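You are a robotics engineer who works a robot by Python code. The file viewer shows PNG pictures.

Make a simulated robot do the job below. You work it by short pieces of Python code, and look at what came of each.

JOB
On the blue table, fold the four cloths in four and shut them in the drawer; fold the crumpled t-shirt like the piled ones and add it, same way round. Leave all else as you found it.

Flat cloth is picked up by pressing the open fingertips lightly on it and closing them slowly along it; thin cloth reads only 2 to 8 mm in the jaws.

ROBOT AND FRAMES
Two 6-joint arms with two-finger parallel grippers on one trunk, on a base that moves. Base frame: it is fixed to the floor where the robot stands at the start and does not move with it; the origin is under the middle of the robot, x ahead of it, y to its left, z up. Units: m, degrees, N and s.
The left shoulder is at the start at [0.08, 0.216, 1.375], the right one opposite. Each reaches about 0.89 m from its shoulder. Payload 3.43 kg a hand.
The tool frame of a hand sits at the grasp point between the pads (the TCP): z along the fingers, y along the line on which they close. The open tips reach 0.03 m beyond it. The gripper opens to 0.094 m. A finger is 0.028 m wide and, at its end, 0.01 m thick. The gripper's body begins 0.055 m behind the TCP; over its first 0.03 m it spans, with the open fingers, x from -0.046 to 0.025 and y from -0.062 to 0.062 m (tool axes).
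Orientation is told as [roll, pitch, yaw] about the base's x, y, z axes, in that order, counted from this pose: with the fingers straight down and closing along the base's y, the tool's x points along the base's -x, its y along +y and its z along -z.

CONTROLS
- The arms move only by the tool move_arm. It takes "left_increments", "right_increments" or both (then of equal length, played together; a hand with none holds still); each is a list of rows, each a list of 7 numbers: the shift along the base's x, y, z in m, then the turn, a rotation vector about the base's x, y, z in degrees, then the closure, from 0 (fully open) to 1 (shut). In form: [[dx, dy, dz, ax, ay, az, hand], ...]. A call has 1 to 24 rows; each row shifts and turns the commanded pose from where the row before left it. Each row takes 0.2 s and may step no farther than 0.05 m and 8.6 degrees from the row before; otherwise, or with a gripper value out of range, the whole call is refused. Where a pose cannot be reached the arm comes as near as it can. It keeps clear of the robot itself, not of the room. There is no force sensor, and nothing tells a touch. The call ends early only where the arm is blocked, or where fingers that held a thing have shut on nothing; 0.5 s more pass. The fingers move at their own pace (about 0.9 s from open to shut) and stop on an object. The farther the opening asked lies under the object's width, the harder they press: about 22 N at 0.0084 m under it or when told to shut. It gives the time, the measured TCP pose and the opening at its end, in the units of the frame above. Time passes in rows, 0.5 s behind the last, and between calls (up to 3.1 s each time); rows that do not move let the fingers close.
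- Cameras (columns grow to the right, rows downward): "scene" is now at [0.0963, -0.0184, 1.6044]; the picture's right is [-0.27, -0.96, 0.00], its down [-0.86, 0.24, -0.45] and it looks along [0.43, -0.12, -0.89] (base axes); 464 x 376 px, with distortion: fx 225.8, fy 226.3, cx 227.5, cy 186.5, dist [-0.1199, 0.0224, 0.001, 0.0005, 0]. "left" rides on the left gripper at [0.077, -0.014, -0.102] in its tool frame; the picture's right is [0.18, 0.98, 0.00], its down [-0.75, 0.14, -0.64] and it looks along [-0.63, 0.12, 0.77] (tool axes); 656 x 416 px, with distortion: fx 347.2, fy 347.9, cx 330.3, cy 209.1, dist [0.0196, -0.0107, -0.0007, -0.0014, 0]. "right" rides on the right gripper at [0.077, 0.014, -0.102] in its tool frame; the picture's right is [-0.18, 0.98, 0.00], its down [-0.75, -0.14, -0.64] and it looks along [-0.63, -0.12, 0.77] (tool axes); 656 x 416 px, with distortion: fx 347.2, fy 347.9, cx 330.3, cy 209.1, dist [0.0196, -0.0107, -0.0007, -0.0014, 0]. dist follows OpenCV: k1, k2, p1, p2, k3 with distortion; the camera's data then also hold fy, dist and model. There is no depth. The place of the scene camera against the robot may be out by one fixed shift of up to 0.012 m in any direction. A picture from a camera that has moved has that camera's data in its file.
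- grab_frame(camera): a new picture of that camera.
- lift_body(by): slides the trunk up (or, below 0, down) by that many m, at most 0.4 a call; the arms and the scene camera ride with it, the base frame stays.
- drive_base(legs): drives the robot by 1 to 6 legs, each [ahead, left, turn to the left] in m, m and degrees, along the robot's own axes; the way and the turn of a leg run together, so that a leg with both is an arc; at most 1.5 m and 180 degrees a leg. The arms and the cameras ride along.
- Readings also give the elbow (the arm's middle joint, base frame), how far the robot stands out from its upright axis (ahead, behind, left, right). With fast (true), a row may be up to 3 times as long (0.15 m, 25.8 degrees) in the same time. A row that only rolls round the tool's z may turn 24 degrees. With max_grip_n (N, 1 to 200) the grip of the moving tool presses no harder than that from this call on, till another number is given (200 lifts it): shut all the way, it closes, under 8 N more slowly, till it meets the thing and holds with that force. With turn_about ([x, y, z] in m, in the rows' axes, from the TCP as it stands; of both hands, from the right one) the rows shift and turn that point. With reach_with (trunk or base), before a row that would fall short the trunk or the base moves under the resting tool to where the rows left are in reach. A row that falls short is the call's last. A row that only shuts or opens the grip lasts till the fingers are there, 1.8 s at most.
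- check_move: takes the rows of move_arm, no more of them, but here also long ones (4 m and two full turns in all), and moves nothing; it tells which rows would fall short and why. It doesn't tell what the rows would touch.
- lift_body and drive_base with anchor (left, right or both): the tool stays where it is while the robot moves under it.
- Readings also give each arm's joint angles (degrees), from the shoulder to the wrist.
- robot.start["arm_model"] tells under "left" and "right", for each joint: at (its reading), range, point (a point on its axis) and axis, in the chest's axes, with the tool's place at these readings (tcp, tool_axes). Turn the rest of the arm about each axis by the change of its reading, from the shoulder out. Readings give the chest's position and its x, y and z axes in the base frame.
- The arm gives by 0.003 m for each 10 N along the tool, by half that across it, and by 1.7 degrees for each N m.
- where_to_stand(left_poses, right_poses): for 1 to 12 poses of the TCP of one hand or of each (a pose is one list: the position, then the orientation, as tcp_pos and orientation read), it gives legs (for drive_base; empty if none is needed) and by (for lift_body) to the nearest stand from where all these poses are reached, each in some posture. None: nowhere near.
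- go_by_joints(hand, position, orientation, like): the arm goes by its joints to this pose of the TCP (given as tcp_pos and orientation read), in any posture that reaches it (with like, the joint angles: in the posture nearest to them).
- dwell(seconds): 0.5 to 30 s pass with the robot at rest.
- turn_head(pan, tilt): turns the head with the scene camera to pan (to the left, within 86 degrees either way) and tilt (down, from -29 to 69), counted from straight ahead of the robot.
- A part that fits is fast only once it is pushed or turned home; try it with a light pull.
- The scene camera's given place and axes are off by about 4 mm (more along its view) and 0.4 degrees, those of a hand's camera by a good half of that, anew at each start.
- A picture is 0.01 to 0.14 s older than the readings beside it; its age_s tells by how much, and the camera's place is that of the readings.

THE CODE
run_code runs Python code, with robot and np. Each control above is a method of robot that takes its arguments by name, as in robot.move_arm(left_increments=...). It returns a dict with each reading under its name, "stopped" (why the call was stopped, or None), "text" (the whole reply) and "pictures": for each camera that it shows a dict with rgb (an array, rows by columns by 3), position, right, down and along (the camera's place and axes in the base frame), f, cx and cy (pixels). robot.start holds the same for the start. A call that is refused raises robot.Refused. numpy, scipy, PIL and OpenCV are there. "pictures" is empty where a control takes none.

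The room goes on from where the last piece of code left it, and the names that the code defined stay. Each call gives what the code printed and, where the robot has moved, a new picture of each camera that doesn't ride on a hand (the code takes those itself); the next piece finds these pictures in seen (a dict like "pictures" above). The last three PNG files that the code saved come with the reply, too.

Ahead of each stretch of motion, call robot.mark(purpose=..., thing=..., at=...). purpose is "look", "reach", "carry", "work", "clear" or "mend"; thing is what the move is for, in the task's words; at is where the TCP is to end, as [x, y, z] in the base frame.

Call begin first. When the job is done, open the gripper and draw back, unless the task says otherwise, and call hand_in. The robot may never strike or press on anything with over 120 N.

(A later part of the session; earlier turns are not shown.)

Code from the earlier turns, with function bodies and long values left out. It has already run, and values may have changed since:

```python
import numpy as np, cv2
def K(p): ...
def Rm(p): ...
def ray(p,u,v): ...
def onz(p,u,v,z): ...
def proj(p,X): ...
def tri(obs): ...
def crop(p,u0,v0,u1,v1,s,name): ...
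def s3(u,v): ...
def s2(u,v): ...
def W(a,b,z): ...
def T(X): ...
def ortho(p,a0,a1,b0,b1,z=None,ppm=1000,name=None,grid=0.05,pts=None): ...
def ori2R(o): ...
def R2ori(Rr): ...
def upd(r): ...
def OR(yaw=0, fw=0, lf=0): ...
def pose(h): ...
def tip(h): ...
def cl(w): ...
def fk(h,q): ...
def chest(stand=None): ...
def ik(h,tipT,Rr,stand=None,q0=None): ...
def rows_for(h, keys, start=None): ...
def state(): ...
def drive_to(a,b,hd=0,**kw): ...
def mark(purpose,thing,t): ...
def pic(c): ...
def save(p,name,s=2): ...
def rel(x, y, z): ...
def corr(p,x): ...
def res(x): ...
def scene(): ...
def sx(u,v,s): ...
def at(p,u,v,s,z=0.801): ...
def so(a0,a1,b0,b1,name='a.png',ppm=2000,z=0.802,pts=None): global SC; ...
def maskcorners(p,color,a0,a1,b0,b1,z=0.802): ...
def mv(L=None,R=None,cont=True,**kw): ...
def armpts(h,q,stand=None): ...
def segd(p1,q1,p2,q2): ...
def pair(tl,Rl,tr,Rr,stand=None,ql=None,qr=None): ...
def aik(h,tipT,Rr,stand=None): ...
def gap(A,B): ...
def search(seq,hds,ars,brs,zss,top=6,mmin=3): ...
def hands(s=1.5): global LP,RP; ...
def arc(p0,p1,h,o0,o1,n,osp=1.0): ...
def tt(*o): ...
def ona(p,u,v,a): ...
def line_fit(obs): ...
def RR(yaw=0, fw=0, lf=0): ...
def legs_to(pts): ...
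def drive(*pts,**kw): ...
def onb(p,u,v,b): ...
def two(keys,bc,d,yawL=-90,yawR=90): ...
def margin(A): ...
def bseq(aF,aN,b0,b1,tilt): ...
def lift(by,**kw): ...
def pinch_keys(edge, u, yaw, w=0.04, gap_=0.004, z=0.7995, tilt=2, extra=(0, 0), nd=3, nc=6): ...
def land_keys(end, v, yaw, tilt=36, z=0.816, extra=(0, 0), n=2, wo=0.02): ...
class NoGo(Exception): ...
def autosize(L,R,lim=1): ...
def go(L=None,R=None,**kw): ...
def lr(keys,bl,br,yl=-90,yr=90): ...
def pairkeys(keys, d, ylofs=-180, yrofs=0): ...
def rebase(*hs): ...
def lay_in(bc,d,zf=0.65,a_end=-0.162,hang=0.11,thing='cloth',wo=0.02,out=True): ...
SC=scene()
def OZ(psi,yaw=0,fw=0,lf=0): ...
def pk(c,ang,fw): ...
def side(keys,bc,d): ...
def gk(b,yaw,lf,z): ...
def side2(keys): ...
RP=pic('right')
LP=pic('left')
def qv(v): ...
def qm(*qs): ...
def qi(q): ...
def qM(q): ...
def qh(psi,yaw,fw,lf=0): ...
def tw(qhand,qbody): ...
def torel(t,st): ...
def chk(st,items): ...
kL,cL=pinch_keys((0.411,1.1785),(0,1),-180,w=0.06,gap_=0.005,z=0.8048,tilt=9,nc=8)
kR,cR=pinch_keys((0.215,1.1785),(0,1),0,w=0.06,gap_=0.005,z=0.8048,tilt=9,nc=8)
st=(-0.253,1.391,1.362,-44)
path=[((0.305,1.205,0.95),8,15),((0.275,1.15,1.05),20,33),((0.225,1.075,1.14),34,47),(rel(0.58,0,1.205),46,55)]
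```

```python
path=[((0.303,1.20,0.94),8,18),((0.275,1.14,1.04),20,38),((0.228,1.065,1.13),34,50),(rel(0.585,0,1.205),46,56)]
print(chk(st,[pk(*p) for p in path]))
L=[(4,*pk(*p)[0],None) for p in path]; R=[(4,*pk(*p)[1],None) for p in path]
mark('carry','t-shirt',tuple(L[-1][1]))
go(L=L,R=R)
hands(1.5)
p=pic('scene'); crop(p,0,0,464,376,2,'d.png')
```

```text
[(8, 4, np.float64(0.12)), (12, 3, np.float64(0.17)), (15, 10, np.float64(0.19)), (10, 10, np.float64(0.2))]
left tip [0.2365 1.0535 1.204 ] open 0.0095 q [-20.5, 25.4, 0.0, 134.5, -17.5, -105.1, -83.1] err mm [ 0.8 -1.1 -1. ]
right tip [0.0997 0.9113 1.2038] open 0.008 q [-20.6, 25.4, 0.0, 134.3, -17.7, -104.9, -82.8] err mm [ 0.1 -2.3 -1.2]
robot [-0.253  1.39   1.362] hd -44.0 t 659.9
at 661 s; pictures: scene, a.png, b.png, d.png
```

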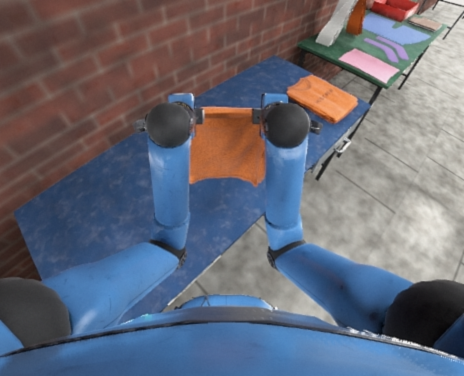

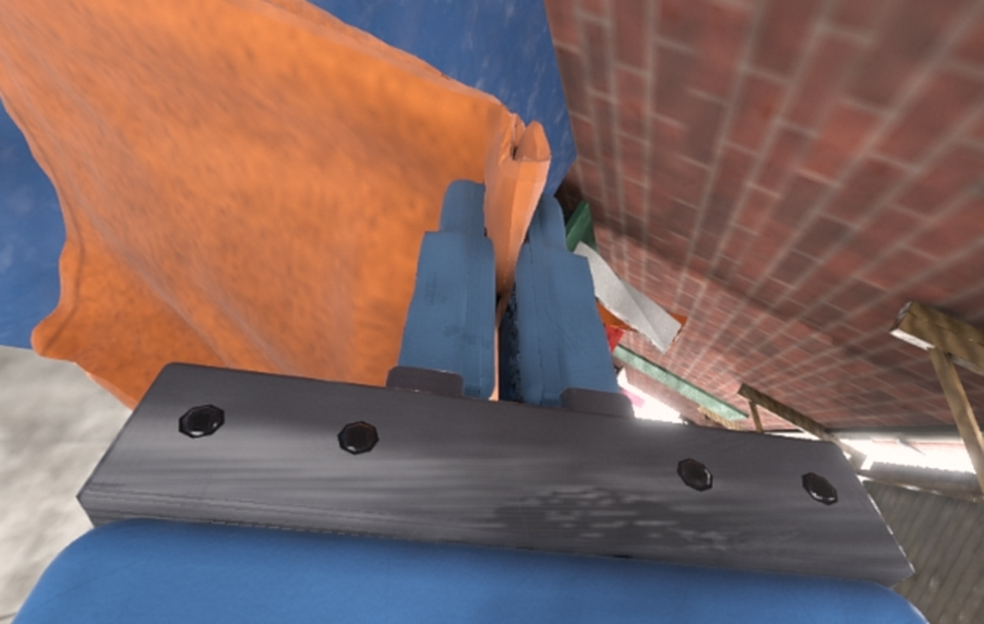

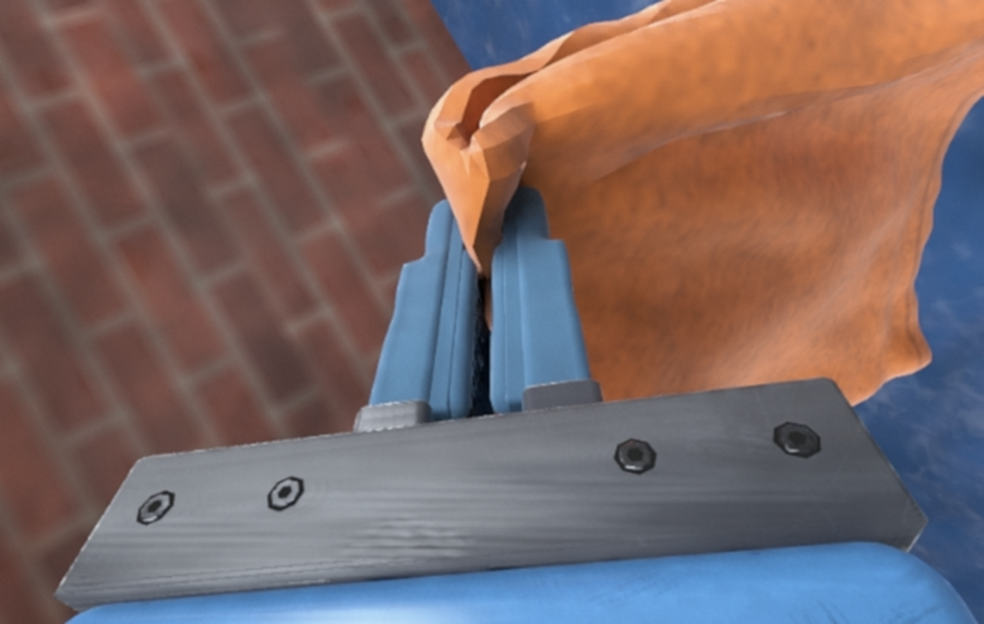

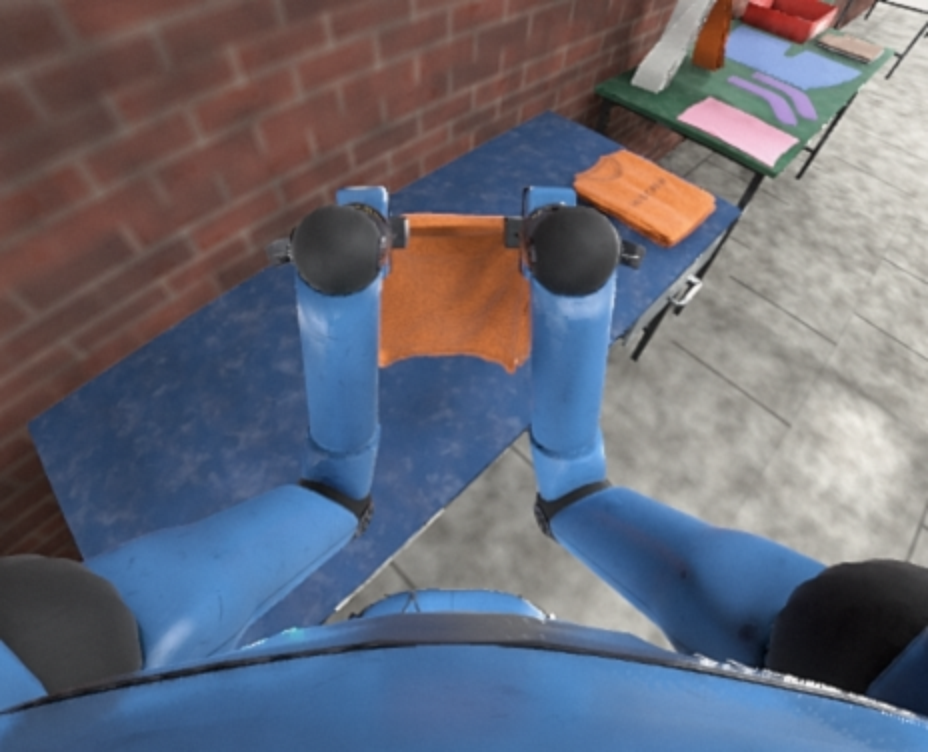

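```python
print(tt((p,513,373,2),(LP,35,345,1.5)))
print(tt((p,378,368,2),(RP,930,360,1.5)))
crop(p,170,90,290,200,7,'c.png')
```

```text
[0.0569 0.9485 0.9235] [array([ 0.2, -0.5]), array([-2.6, -0.5])]
[0.05692229 0.94848772 0.92351042]
[0.2377 1.1119 0.9101] [array([0.1, 0.2]), array([-1. ,  0.2])]
[0.23767518 1.11191188 0.91005962]
at 661 s; pictures: c.png
```

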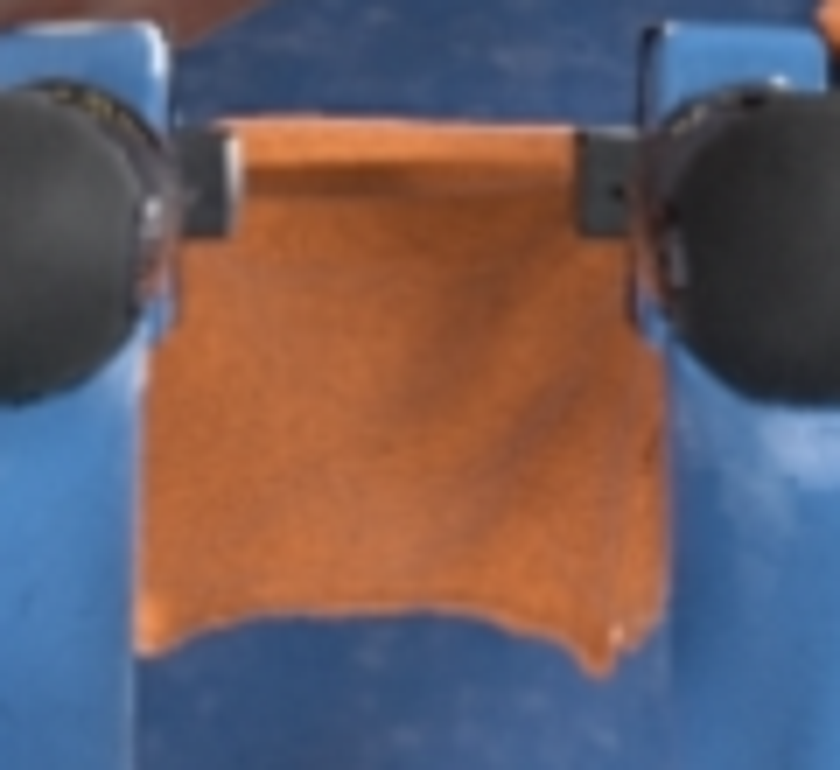

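```python
mark('carry','t-shirt',(0.185,0.178,1.205))
r=drive((-0.40,0.178,0))
print(r['stopped'])
hands(1.5)
p=pic('scene'); crop(p,0,0,464,376,2,'d.png')
```

```text
left tip [0.1705 0.2501 1.2041] open 0.0091 q [-20.6, 25.5, 0.0, 134.4, -17.6, -105.0, -82.8] 
right tip [0.1741 0.0525 1.2035] open 0.008 q [-20.6, 25.4, 0.0, 134.3, -17.7, -104.7, -82.7] 
robot [-0.415  0.144  1.362] hd 0.6 t 668.6
None
at 669 s; pictures: scene, a.png, b.png, d.png
```

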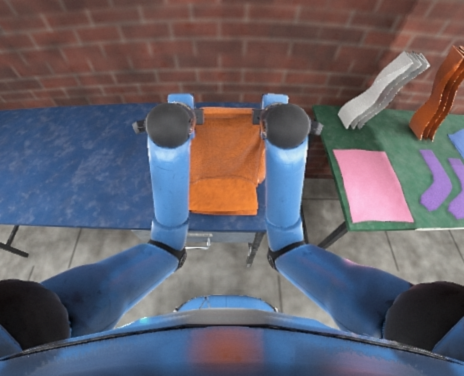

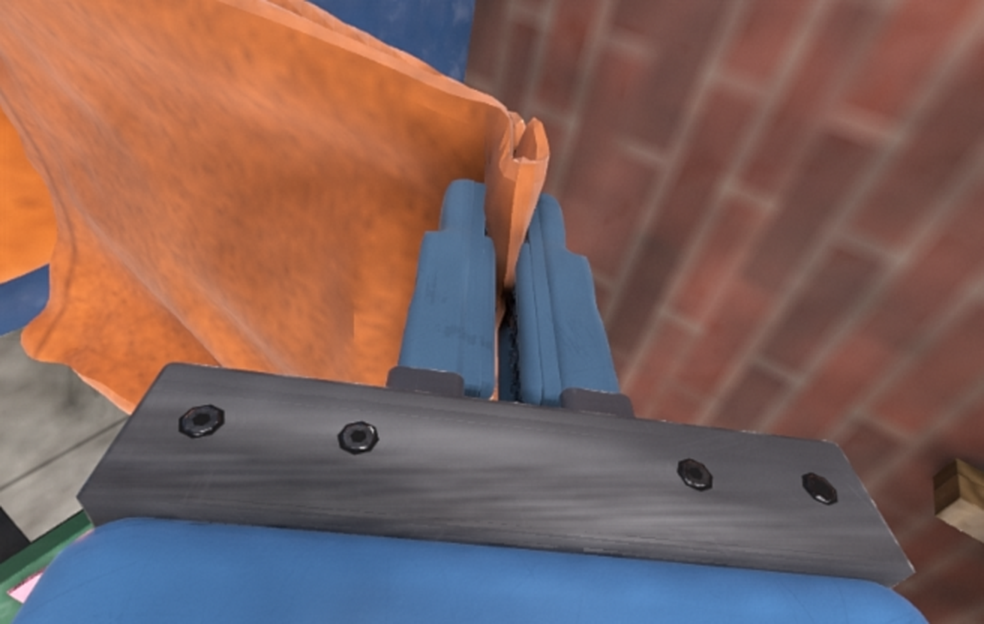

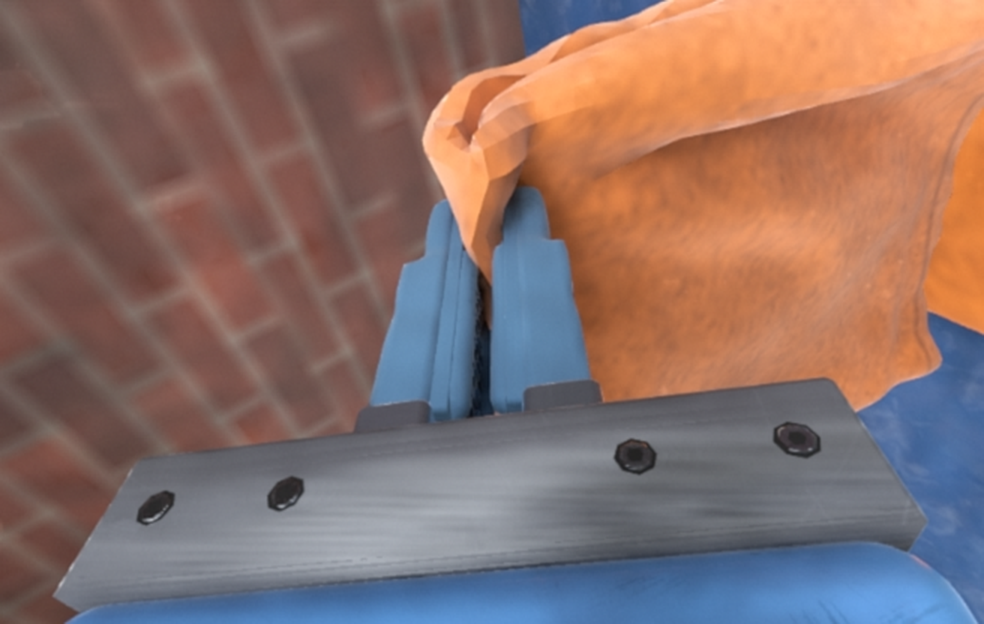

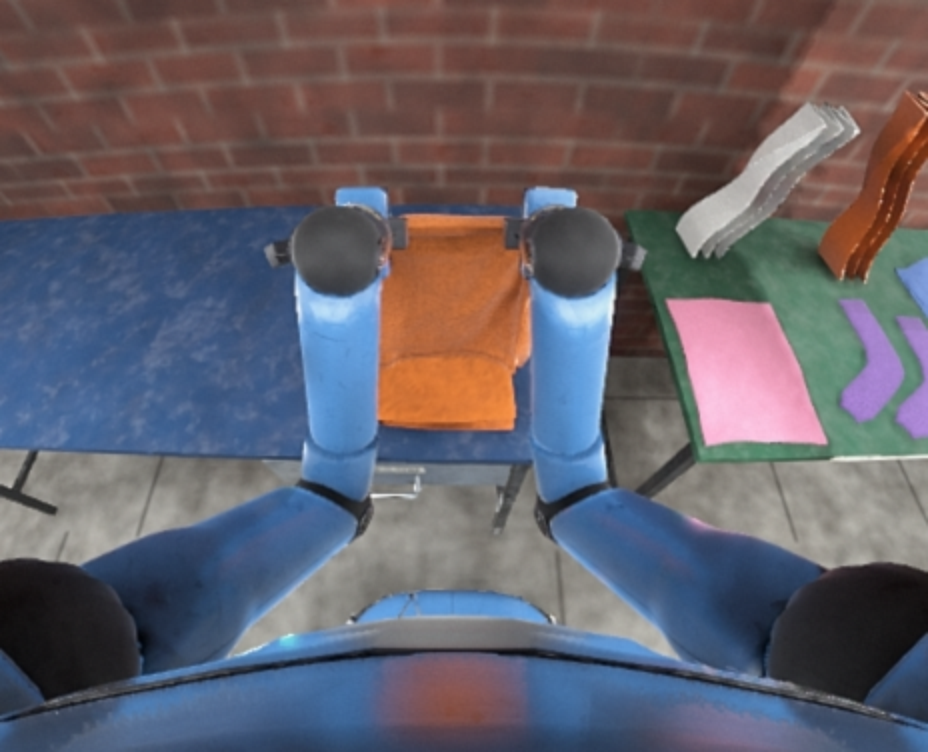

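```python
so(-0.1,0.5,-0.15,0.5,'c.png',1400,0.84)
crop(SC,170,150,290,240,8,'d.png')
print(tt((p,513,373,2),(LP,25,345,1.5)))
print(tt((p,378,368,2),(RP,940,360,1.5)))
for z in (0.80,0.82,0.845): print(z,at(p,514,428,2,z),at(p,381,424,2,z),at(p,514,400,2,z))
```

```text
[0.115  0.0493 0.9242] [array([ 0.1, -0.2]), array([-1.2, -0.2])]
[0.11504013 0.04932709 0.92420412]
[0.1282 0.2909 0.9088] [array([0.4, 0.7]), array([-3.6,  0.7])]
[0.12819683 0.29094296 0.90875647]
0.8 [0.0661 0.0368 0.8   ] [0.071  0.2966 0.8   ] [0.128  0.0336 0.8   ]
0.82 [0.0567 0.0396 0.82  ] [0.0615 0.2928 0.82  ] [0.1171 0.0364 0.82  ]
0.845 [0.045 0.043 0.845] [0.0496 0.2881 0.845 ] [0.1034 0.0399 0.845 ]
at 669 s; pictures: c.png, d.png
```

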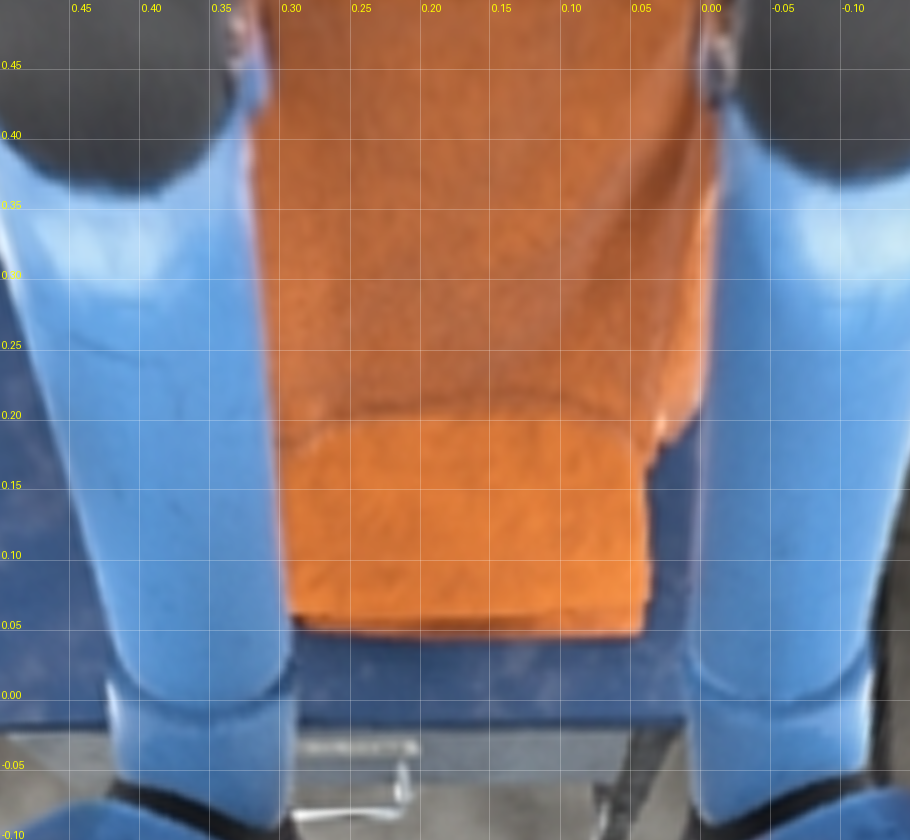

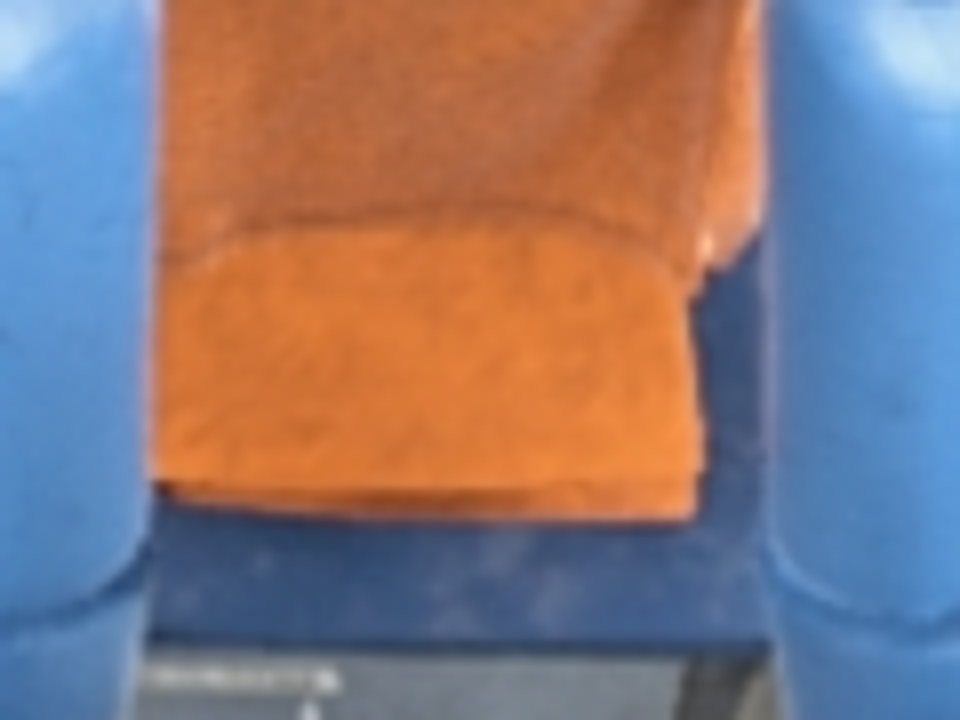

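```python
def lay(keys):
    P=[pk((a,b,z),91,fw) for n,a,b,z,fw,g in keys]
    return dict(L=[(k[0],*q[0],k[5]) for k,q in zip(keys,P)],R=[(k[0],*q[1],k[5]) for k,q in zip(keys,P)])
mark('carry','t-shirt',(0.085,0.176,0.878))
go(**lay([(2,0.22,0.158,1.205,56,None),(5,0.39,0.178,1.2,55,None),(3,0.435,0.18,1.185,54,None),(2,0.43,0.18,1.16,52,None)]))
hands(1.5)
p=pic('scene'); crop(p,150,70,310,230,6,'d.png')
```

```text
left tip [0.4265 0.2788 1.1608] open 0.0091 q [-9.2, 50.0, 0.0, 74.1, -8.0, -72.5, -81.7] err mm [-1.8  0.8  0.7]
right tip [0.4303 0.0829 1.1606] open 0.008 q [-13.8, 52.0, 0.0, 70.3, -11.1, -71.4, -78.1] err mm [-1.4  0.8  0.6]
robot [-0.415  0.144  1.362] hd 0.7 t 672.7
at 674 s; pictures: scene, a.png, b.png, d.png
```

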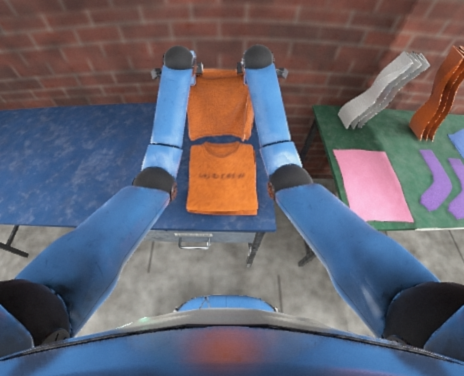

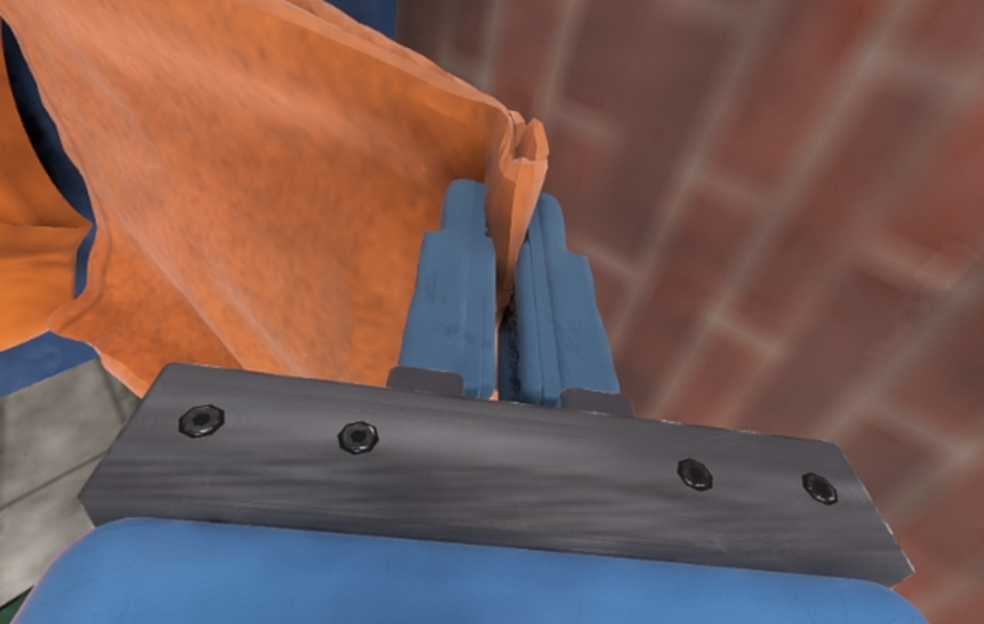

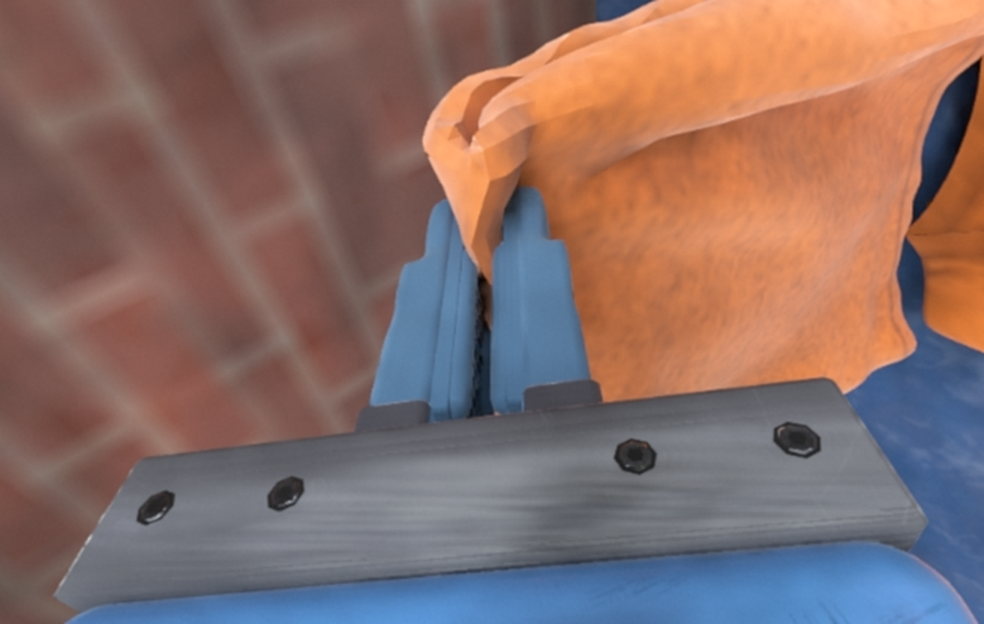

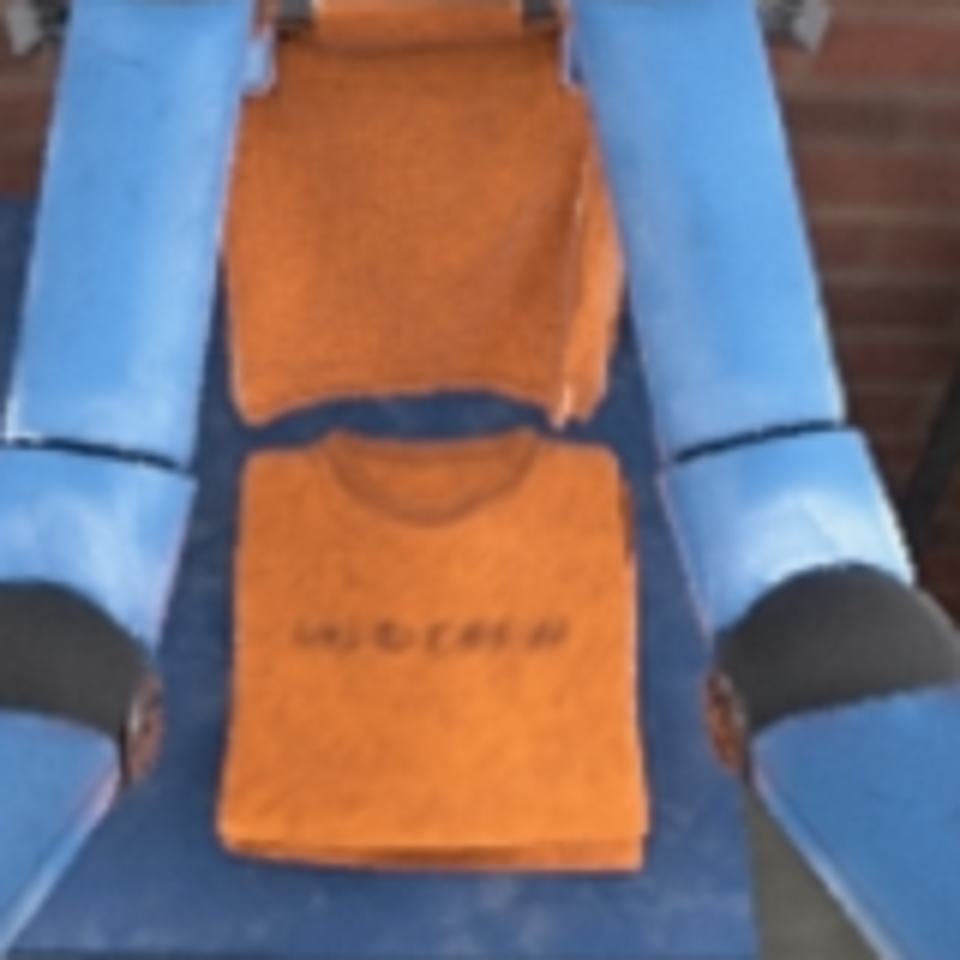

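```python
def S(u,v): return (p,150+(u+0.5)/6-0.5,70+(v+0.5)/6-0.5,1)
A=tt(S(560,426),(LP,50,328,1.5)); B=tt(S(250,424),(RP,916,345,1.5))
print('collar pts'); tt(S(527,429),(LP,93,226,1.5)); tt(S(335,431),(RP,905,236,1.5))
tt(S(590,418),(LP,100,360,1.5))
so(-0.02,0.5,-0.05,0.42,'c.png',1800,0.843)
PILE0=SC
```

```text
[0.368  0.0875 0.8883] [array([ 0.3, -0.4]), array([-2.5, -1.2])]
[0.3763 0.3117 0.8739] [array([0.4, 0.5]), array([-2.7,  1.3])]
collar pts
[0.4265 0.1083 0.8223] [array([ 0.2, -0.2]), array([-1.5, -0.9])]
[0.4154 0.2579 0.8286] [array([-0.1, -0. ]), array([ 0.3, -0.3])]
[0.3789 0.0619 0.8954] [array([ 1.3, -2. ]), array([-11. ,  -4.4])]
at 674 s; pictures: c.png
```

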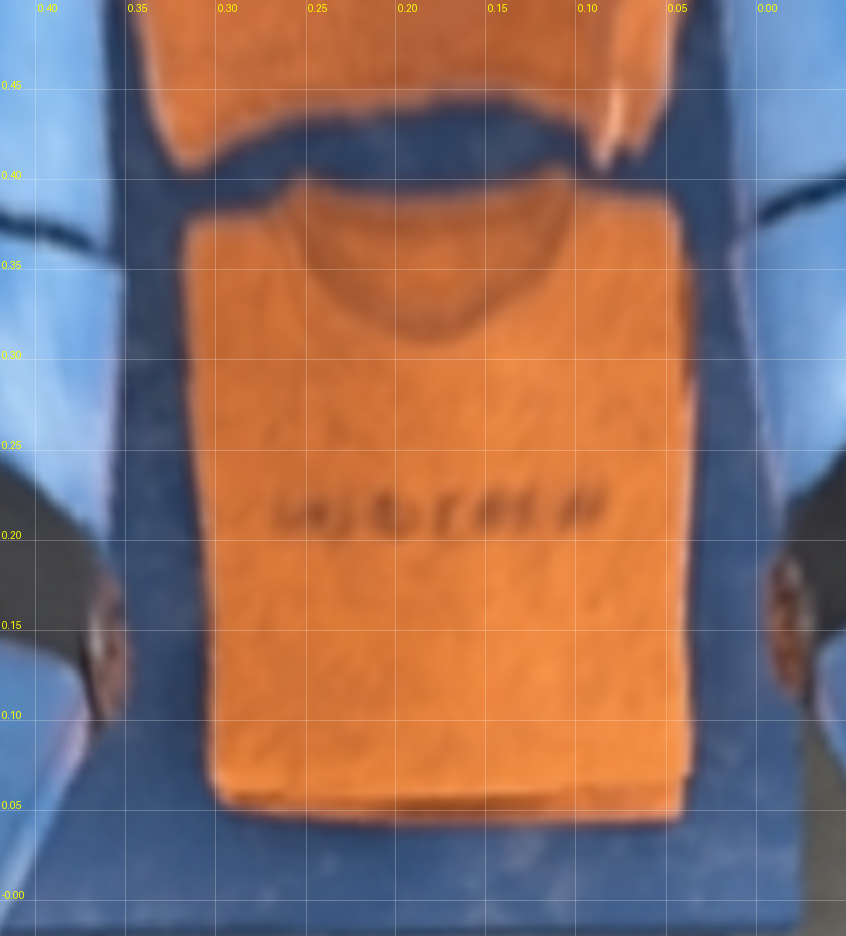

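```python
go(**lay([(2,0.45,0.178,1.128,50,None),(1,0.44,0.178,1.112,49,None),(2,0.385,0.177,1.095,46,None),(2,0.315,0.176,1.072,43,None)]))
hands(1.5)
p=pic('scene'); crop(p,150,70,310,230,6,'d.png')
```

```text
left tip [0.3126 0.2748 1.0721] open 0.0091 q [-11.0, 32.4, 0.0, 96.1, -7.5, -85.8, -81.3] err mm [-0.7  0.9  0.1]
right tip [0.3155 0.0791 1.0726] open 0.008 q [-16.1, 33.9, 0.0, 93.3, -10.9, -85.3, -77.2] err mm [-1.2  1.2  0.6]
robot [-0.414  0.144  1.362] hd 0.7 t 675.5
at 676 s; pictures: scene, a.png, b.png, d.png
```

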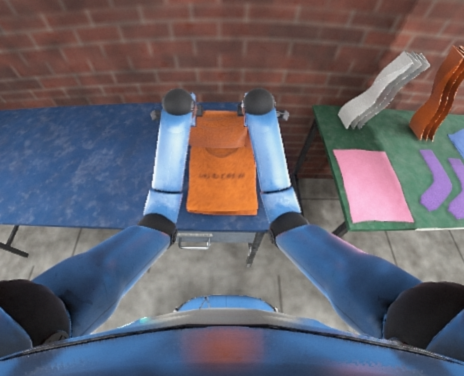

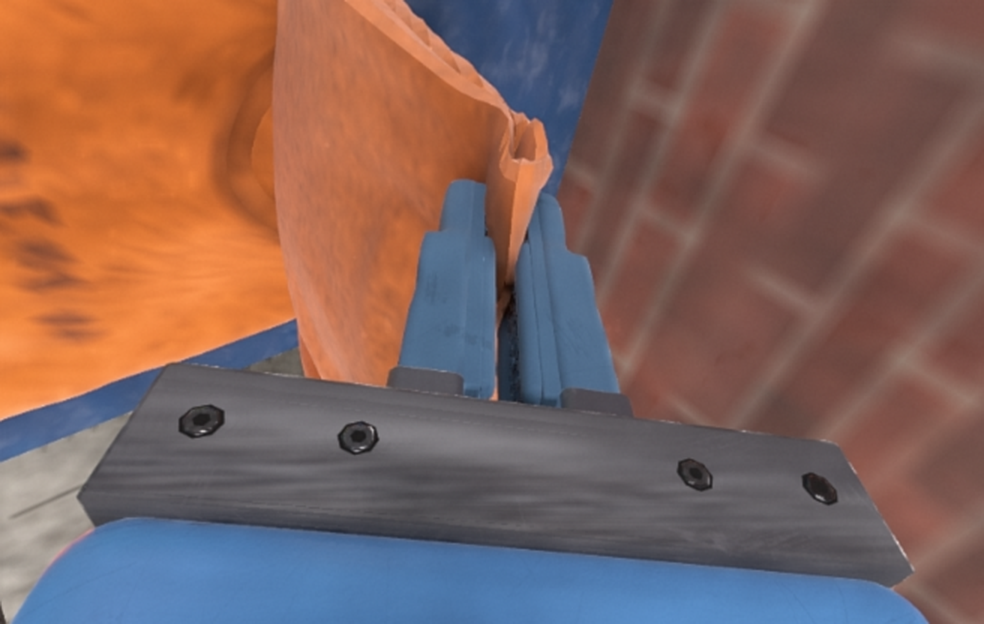

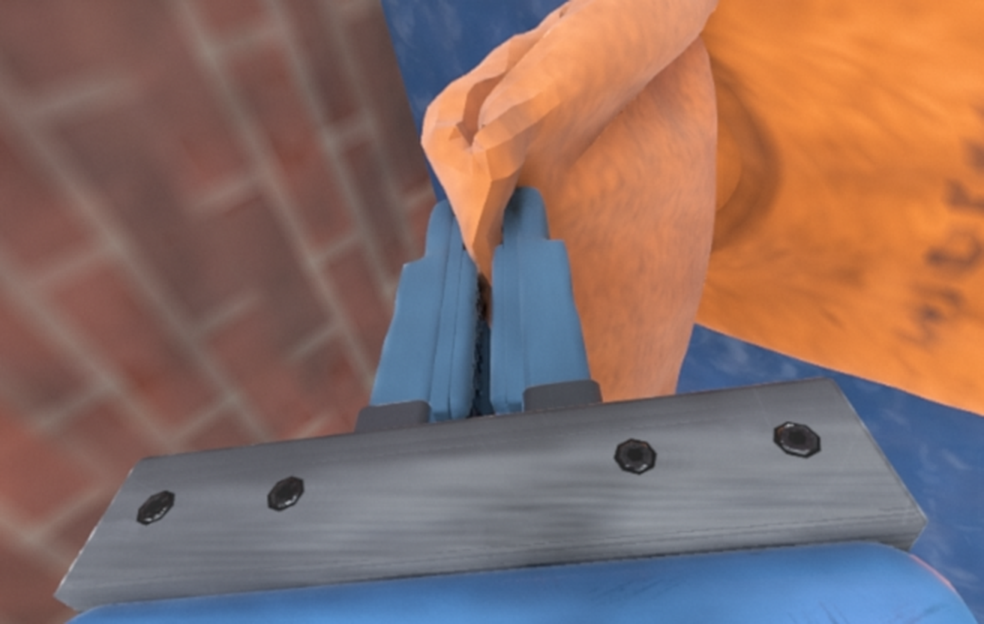

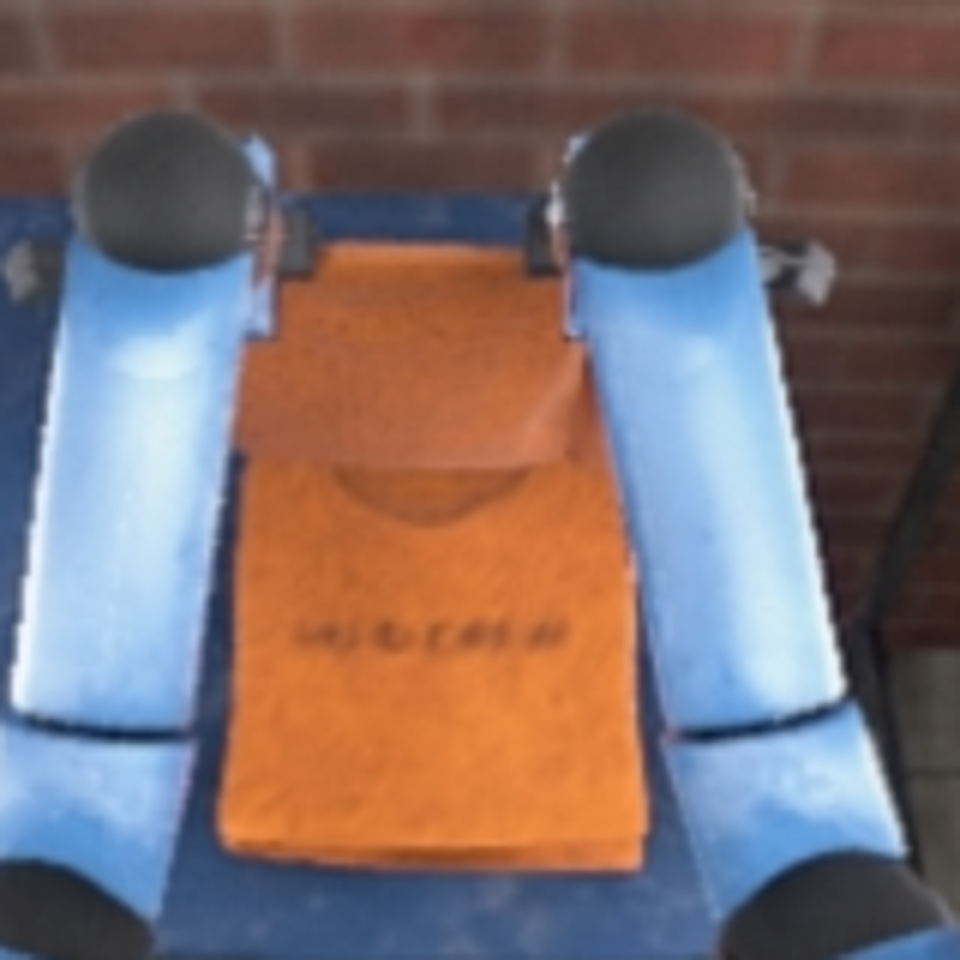

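```python
go(**lay([(3,0.235,0.175,1.02,40,None),(3,0.165,0.174,0.955,36,None),(2,0.12,0.173,0.905,33,None)]))
hands(1.5)
so(-0.02,0.5,-0.05,0.42,'c.png',1800,0.855)
```

```text
left tip [0.1172 0.2711 0.9055] open 0.0091 q [-16.6, 0.0, 0.0, 115.4, -9.4, -83.6, -74.7] err mm [-1.1  0.   0.4]
right tip [0.1205 0.0763 0.9057] open 0.008 q [-23.4, 2.3, 0.0, 112.7, -12.8, -84.2, -69.0] err mm [-1.3  1.4  0.6]
robot [-0.415  0.144  1.362] hd 0.7 t 678.3
at 678 s; pictures: scene, a.png, b.png, c.png
```

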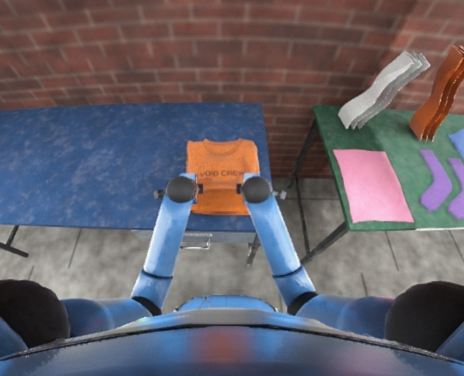

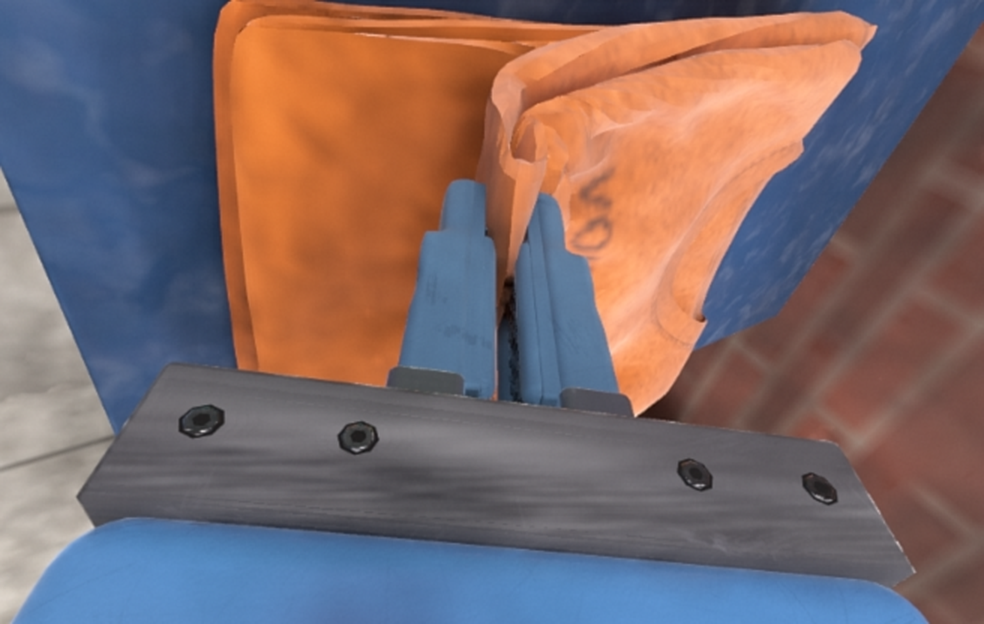

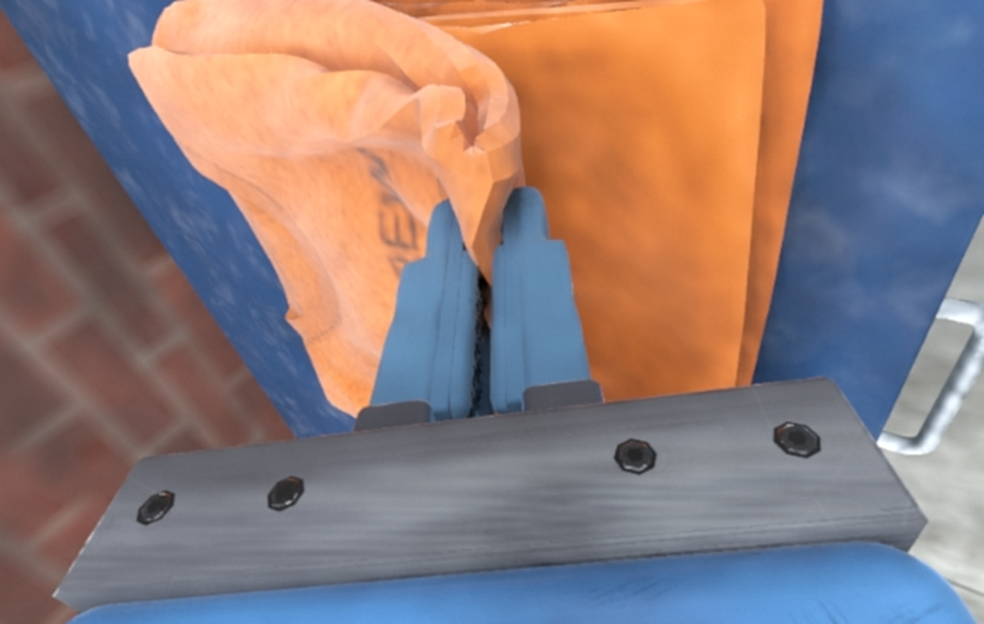

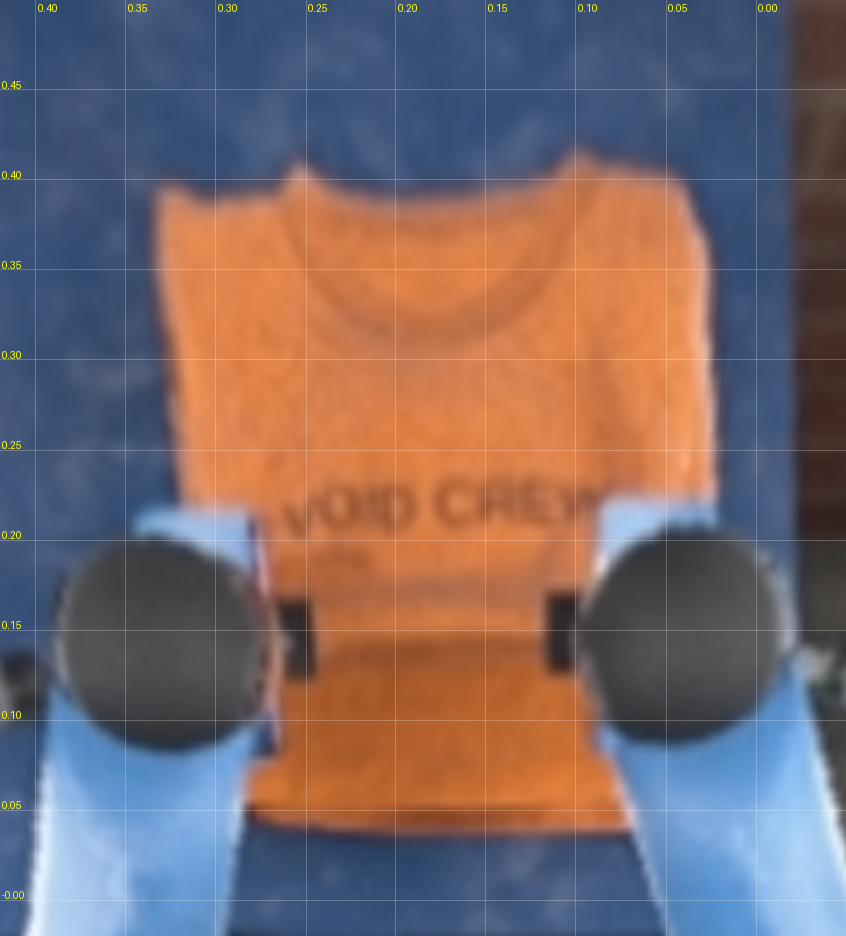

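```python
for z in (0.825,0.835,0.845):
    print(z,[np.round(at(LP,u,v,1.5,z)[:2],3) for u,v in [(237,35),(231,100),(240,250),(258,372)]],[np.round(at(RP,u,v,1.5,z)[:2],3) for u,v in [(765,10),(757,200),(738,385)]])
    X=[at(PILE0,150+(u+0.5)/6-0.5,70+(v+0.5)/6-0.5,1,z) for u,v in [(222,835),(430,848),(648,833)]]; print('   scene',np.round(X,3)[:,:2].tolist())
tt((PILE0,150+(222+0.5)/6-0.5,70+(838+0.5)/6-0.5,1),(LP,238,28,1.5))
print('collar'); tt((LP,703,322,1.5),(RP,228,188,1.5)); tt((LP,803,148,1.5),(RP,288,318,1.5))
```

```text
0.825 [array([0.069, 0.297]), array([0.066, 0.278]), array([0.062, 0.222]), array([0.064, 0.154])] [array([0.072, 0.043]), array([0.066, 0.104]), array([0.061, 0.202])]
   scene [[0.071, 0.303], [0.065, 0.171], [0.079, 0.034]]
0.835 [array([0.067, 0.3  ]), array([0.064, 0.282]), array([0.061, 0.229]), array([0.062, 0.165])] [array([0.07 , 0.041]), array([0.065, 0.098]), array([0.06 , 0.191])]
   scene [[0.066, 0.301], [0.061, 0.171], [0.074, 0.035]]
0.845 [array([0.065, 0.302]), array([0.062, 0.285]), array([0.059, 0.235]), array([0.06 , 0.175])] [array([0.069, 0.039]), array([0.063, 0.093]), array([0.059, 0.18 ])]
   scene [[0.062, 0.299], [0.056, 0.171], [0.069, 0.036]]
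[0.0673 0.3013 0.8314] [array([ 0.2, -0.3]), array([-3., -2.])]
collar
[0.3727 0.1235 0.8616] [array([-3. , -1.4]), array([-3.7,  1.6])]
[0.4088 0.2541 0.8495] [array([0.9, 0.3]), array([ 0.6, -0.3])]
at 678 s; pictures: none, as the robot has not moved
```

```python
go(**lay([(2,0.096,0.172,0.877,38,None),(2,0.083,0.172,0.860,42,None)]))
hands(1.5)
so(-0.02,0.5,-0.05,0.42,'c.png',1800,0.85)
```

```text
left tip [0.08   0.2701 0.8605] open 0.0091 q [-20.4, -12.2, 0.0, 115.2, -15.3, -63.6, -67.2] err mm [-1.4  0.1  0.5]
right tip [0.0834 0.0752 0.861 ] open 0.008 q [-28.1, -9.3, 0.0, 112.6, -20.0, -66.2, -60.2] err mm [-1.3  1.2  1. ]
robot [-0.416  0.144  1.362] hd 0.7 t 680.3
at 680 s; pictures: scene, a.png, b.png, c.png
```

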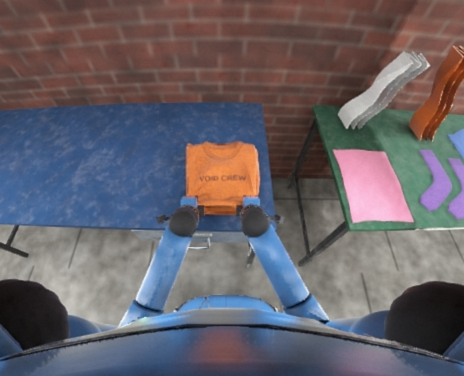

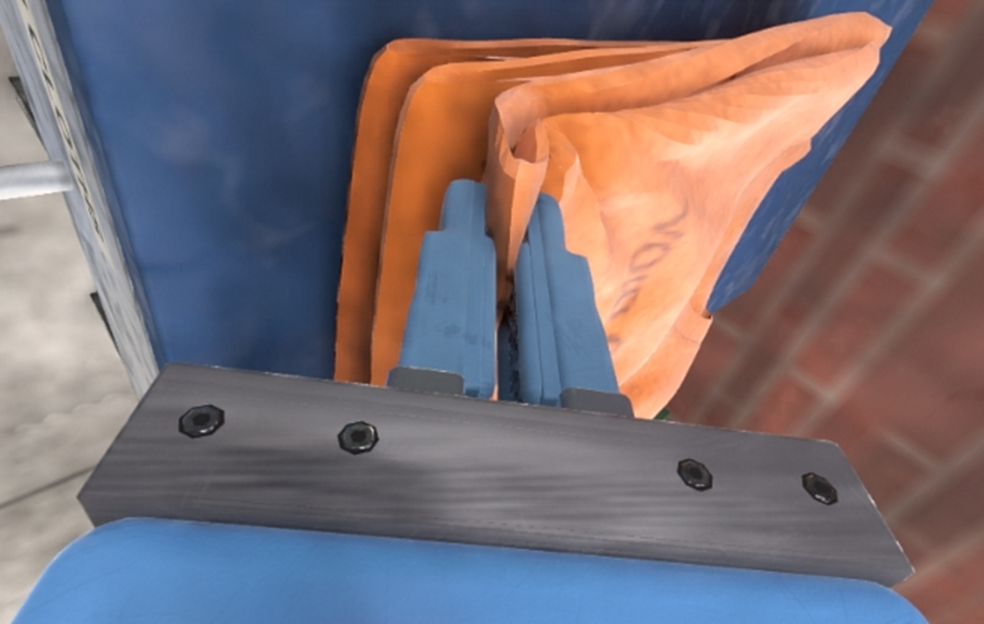

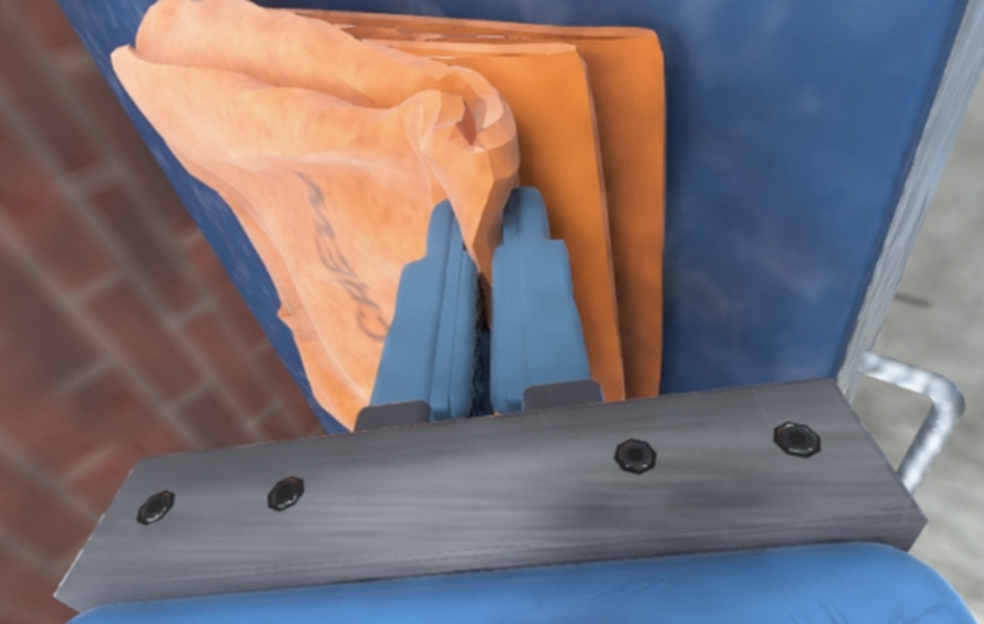

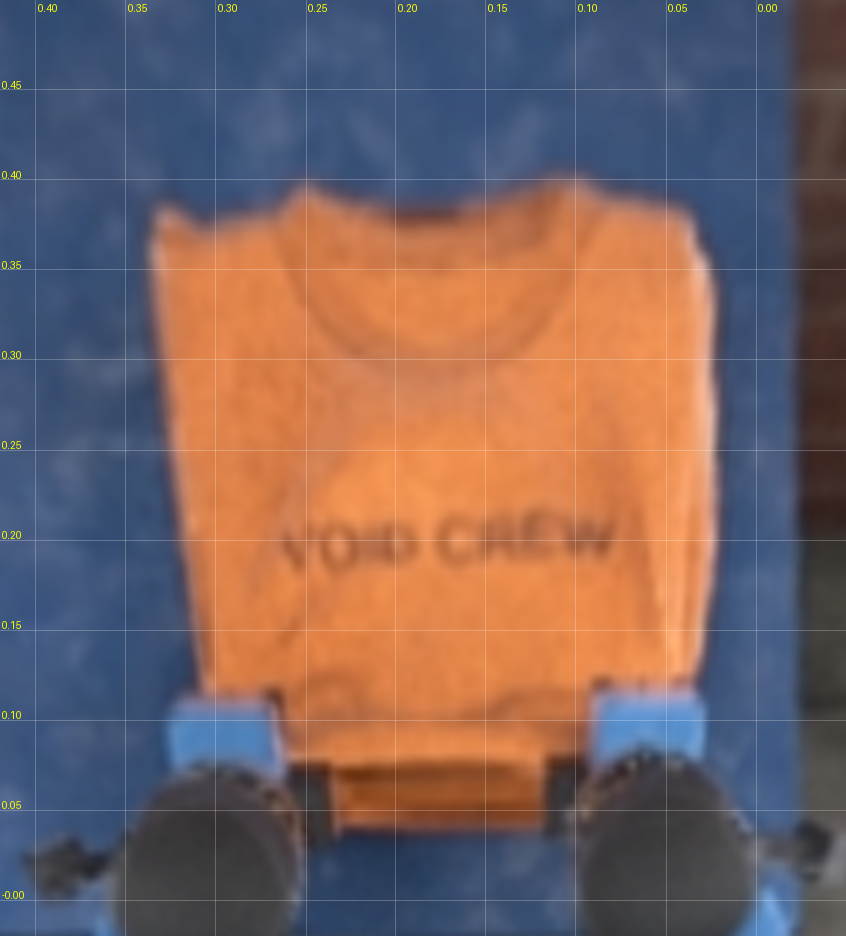

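```python
mark('clear','t-shirt',(0.0,0.172,0.95))
go(**lay([(3,0.084,0.172,0.860,43,cl(0.035)),(1,0.083,0.172,0.861,44,None),(3,0.055,0.172,0.866,46,None),(2,0.02,0.172,0.882,44,None),(3,0.0,0.172,0.94,38,cl(0.06))]))
hands(1.5)
so(-0.02,0.5,-0.05,0.42,'c.png',1800,0.85)
```

```text
left tip [-0.0032  0.2706  0.9404] open 0.0598 q [-26.6, -19.3, 0.0, 137.6, -16.2, -83.8, -66.2] err mm [-1.4  0.6  0.5]
right tip [8.000e-04 7.490e-02 9.407e-01] open 0.0602 q [-36.1, -15.0, 0.0, 134.4, -21.0, -87.4, -59.2] err mm [-0.8  0.8  0.8]
robot [-0.415  0.144  1.362] hd 0.7 t 683.1
at 683 s; pictures: scene, a.png, b.png, c.png
```

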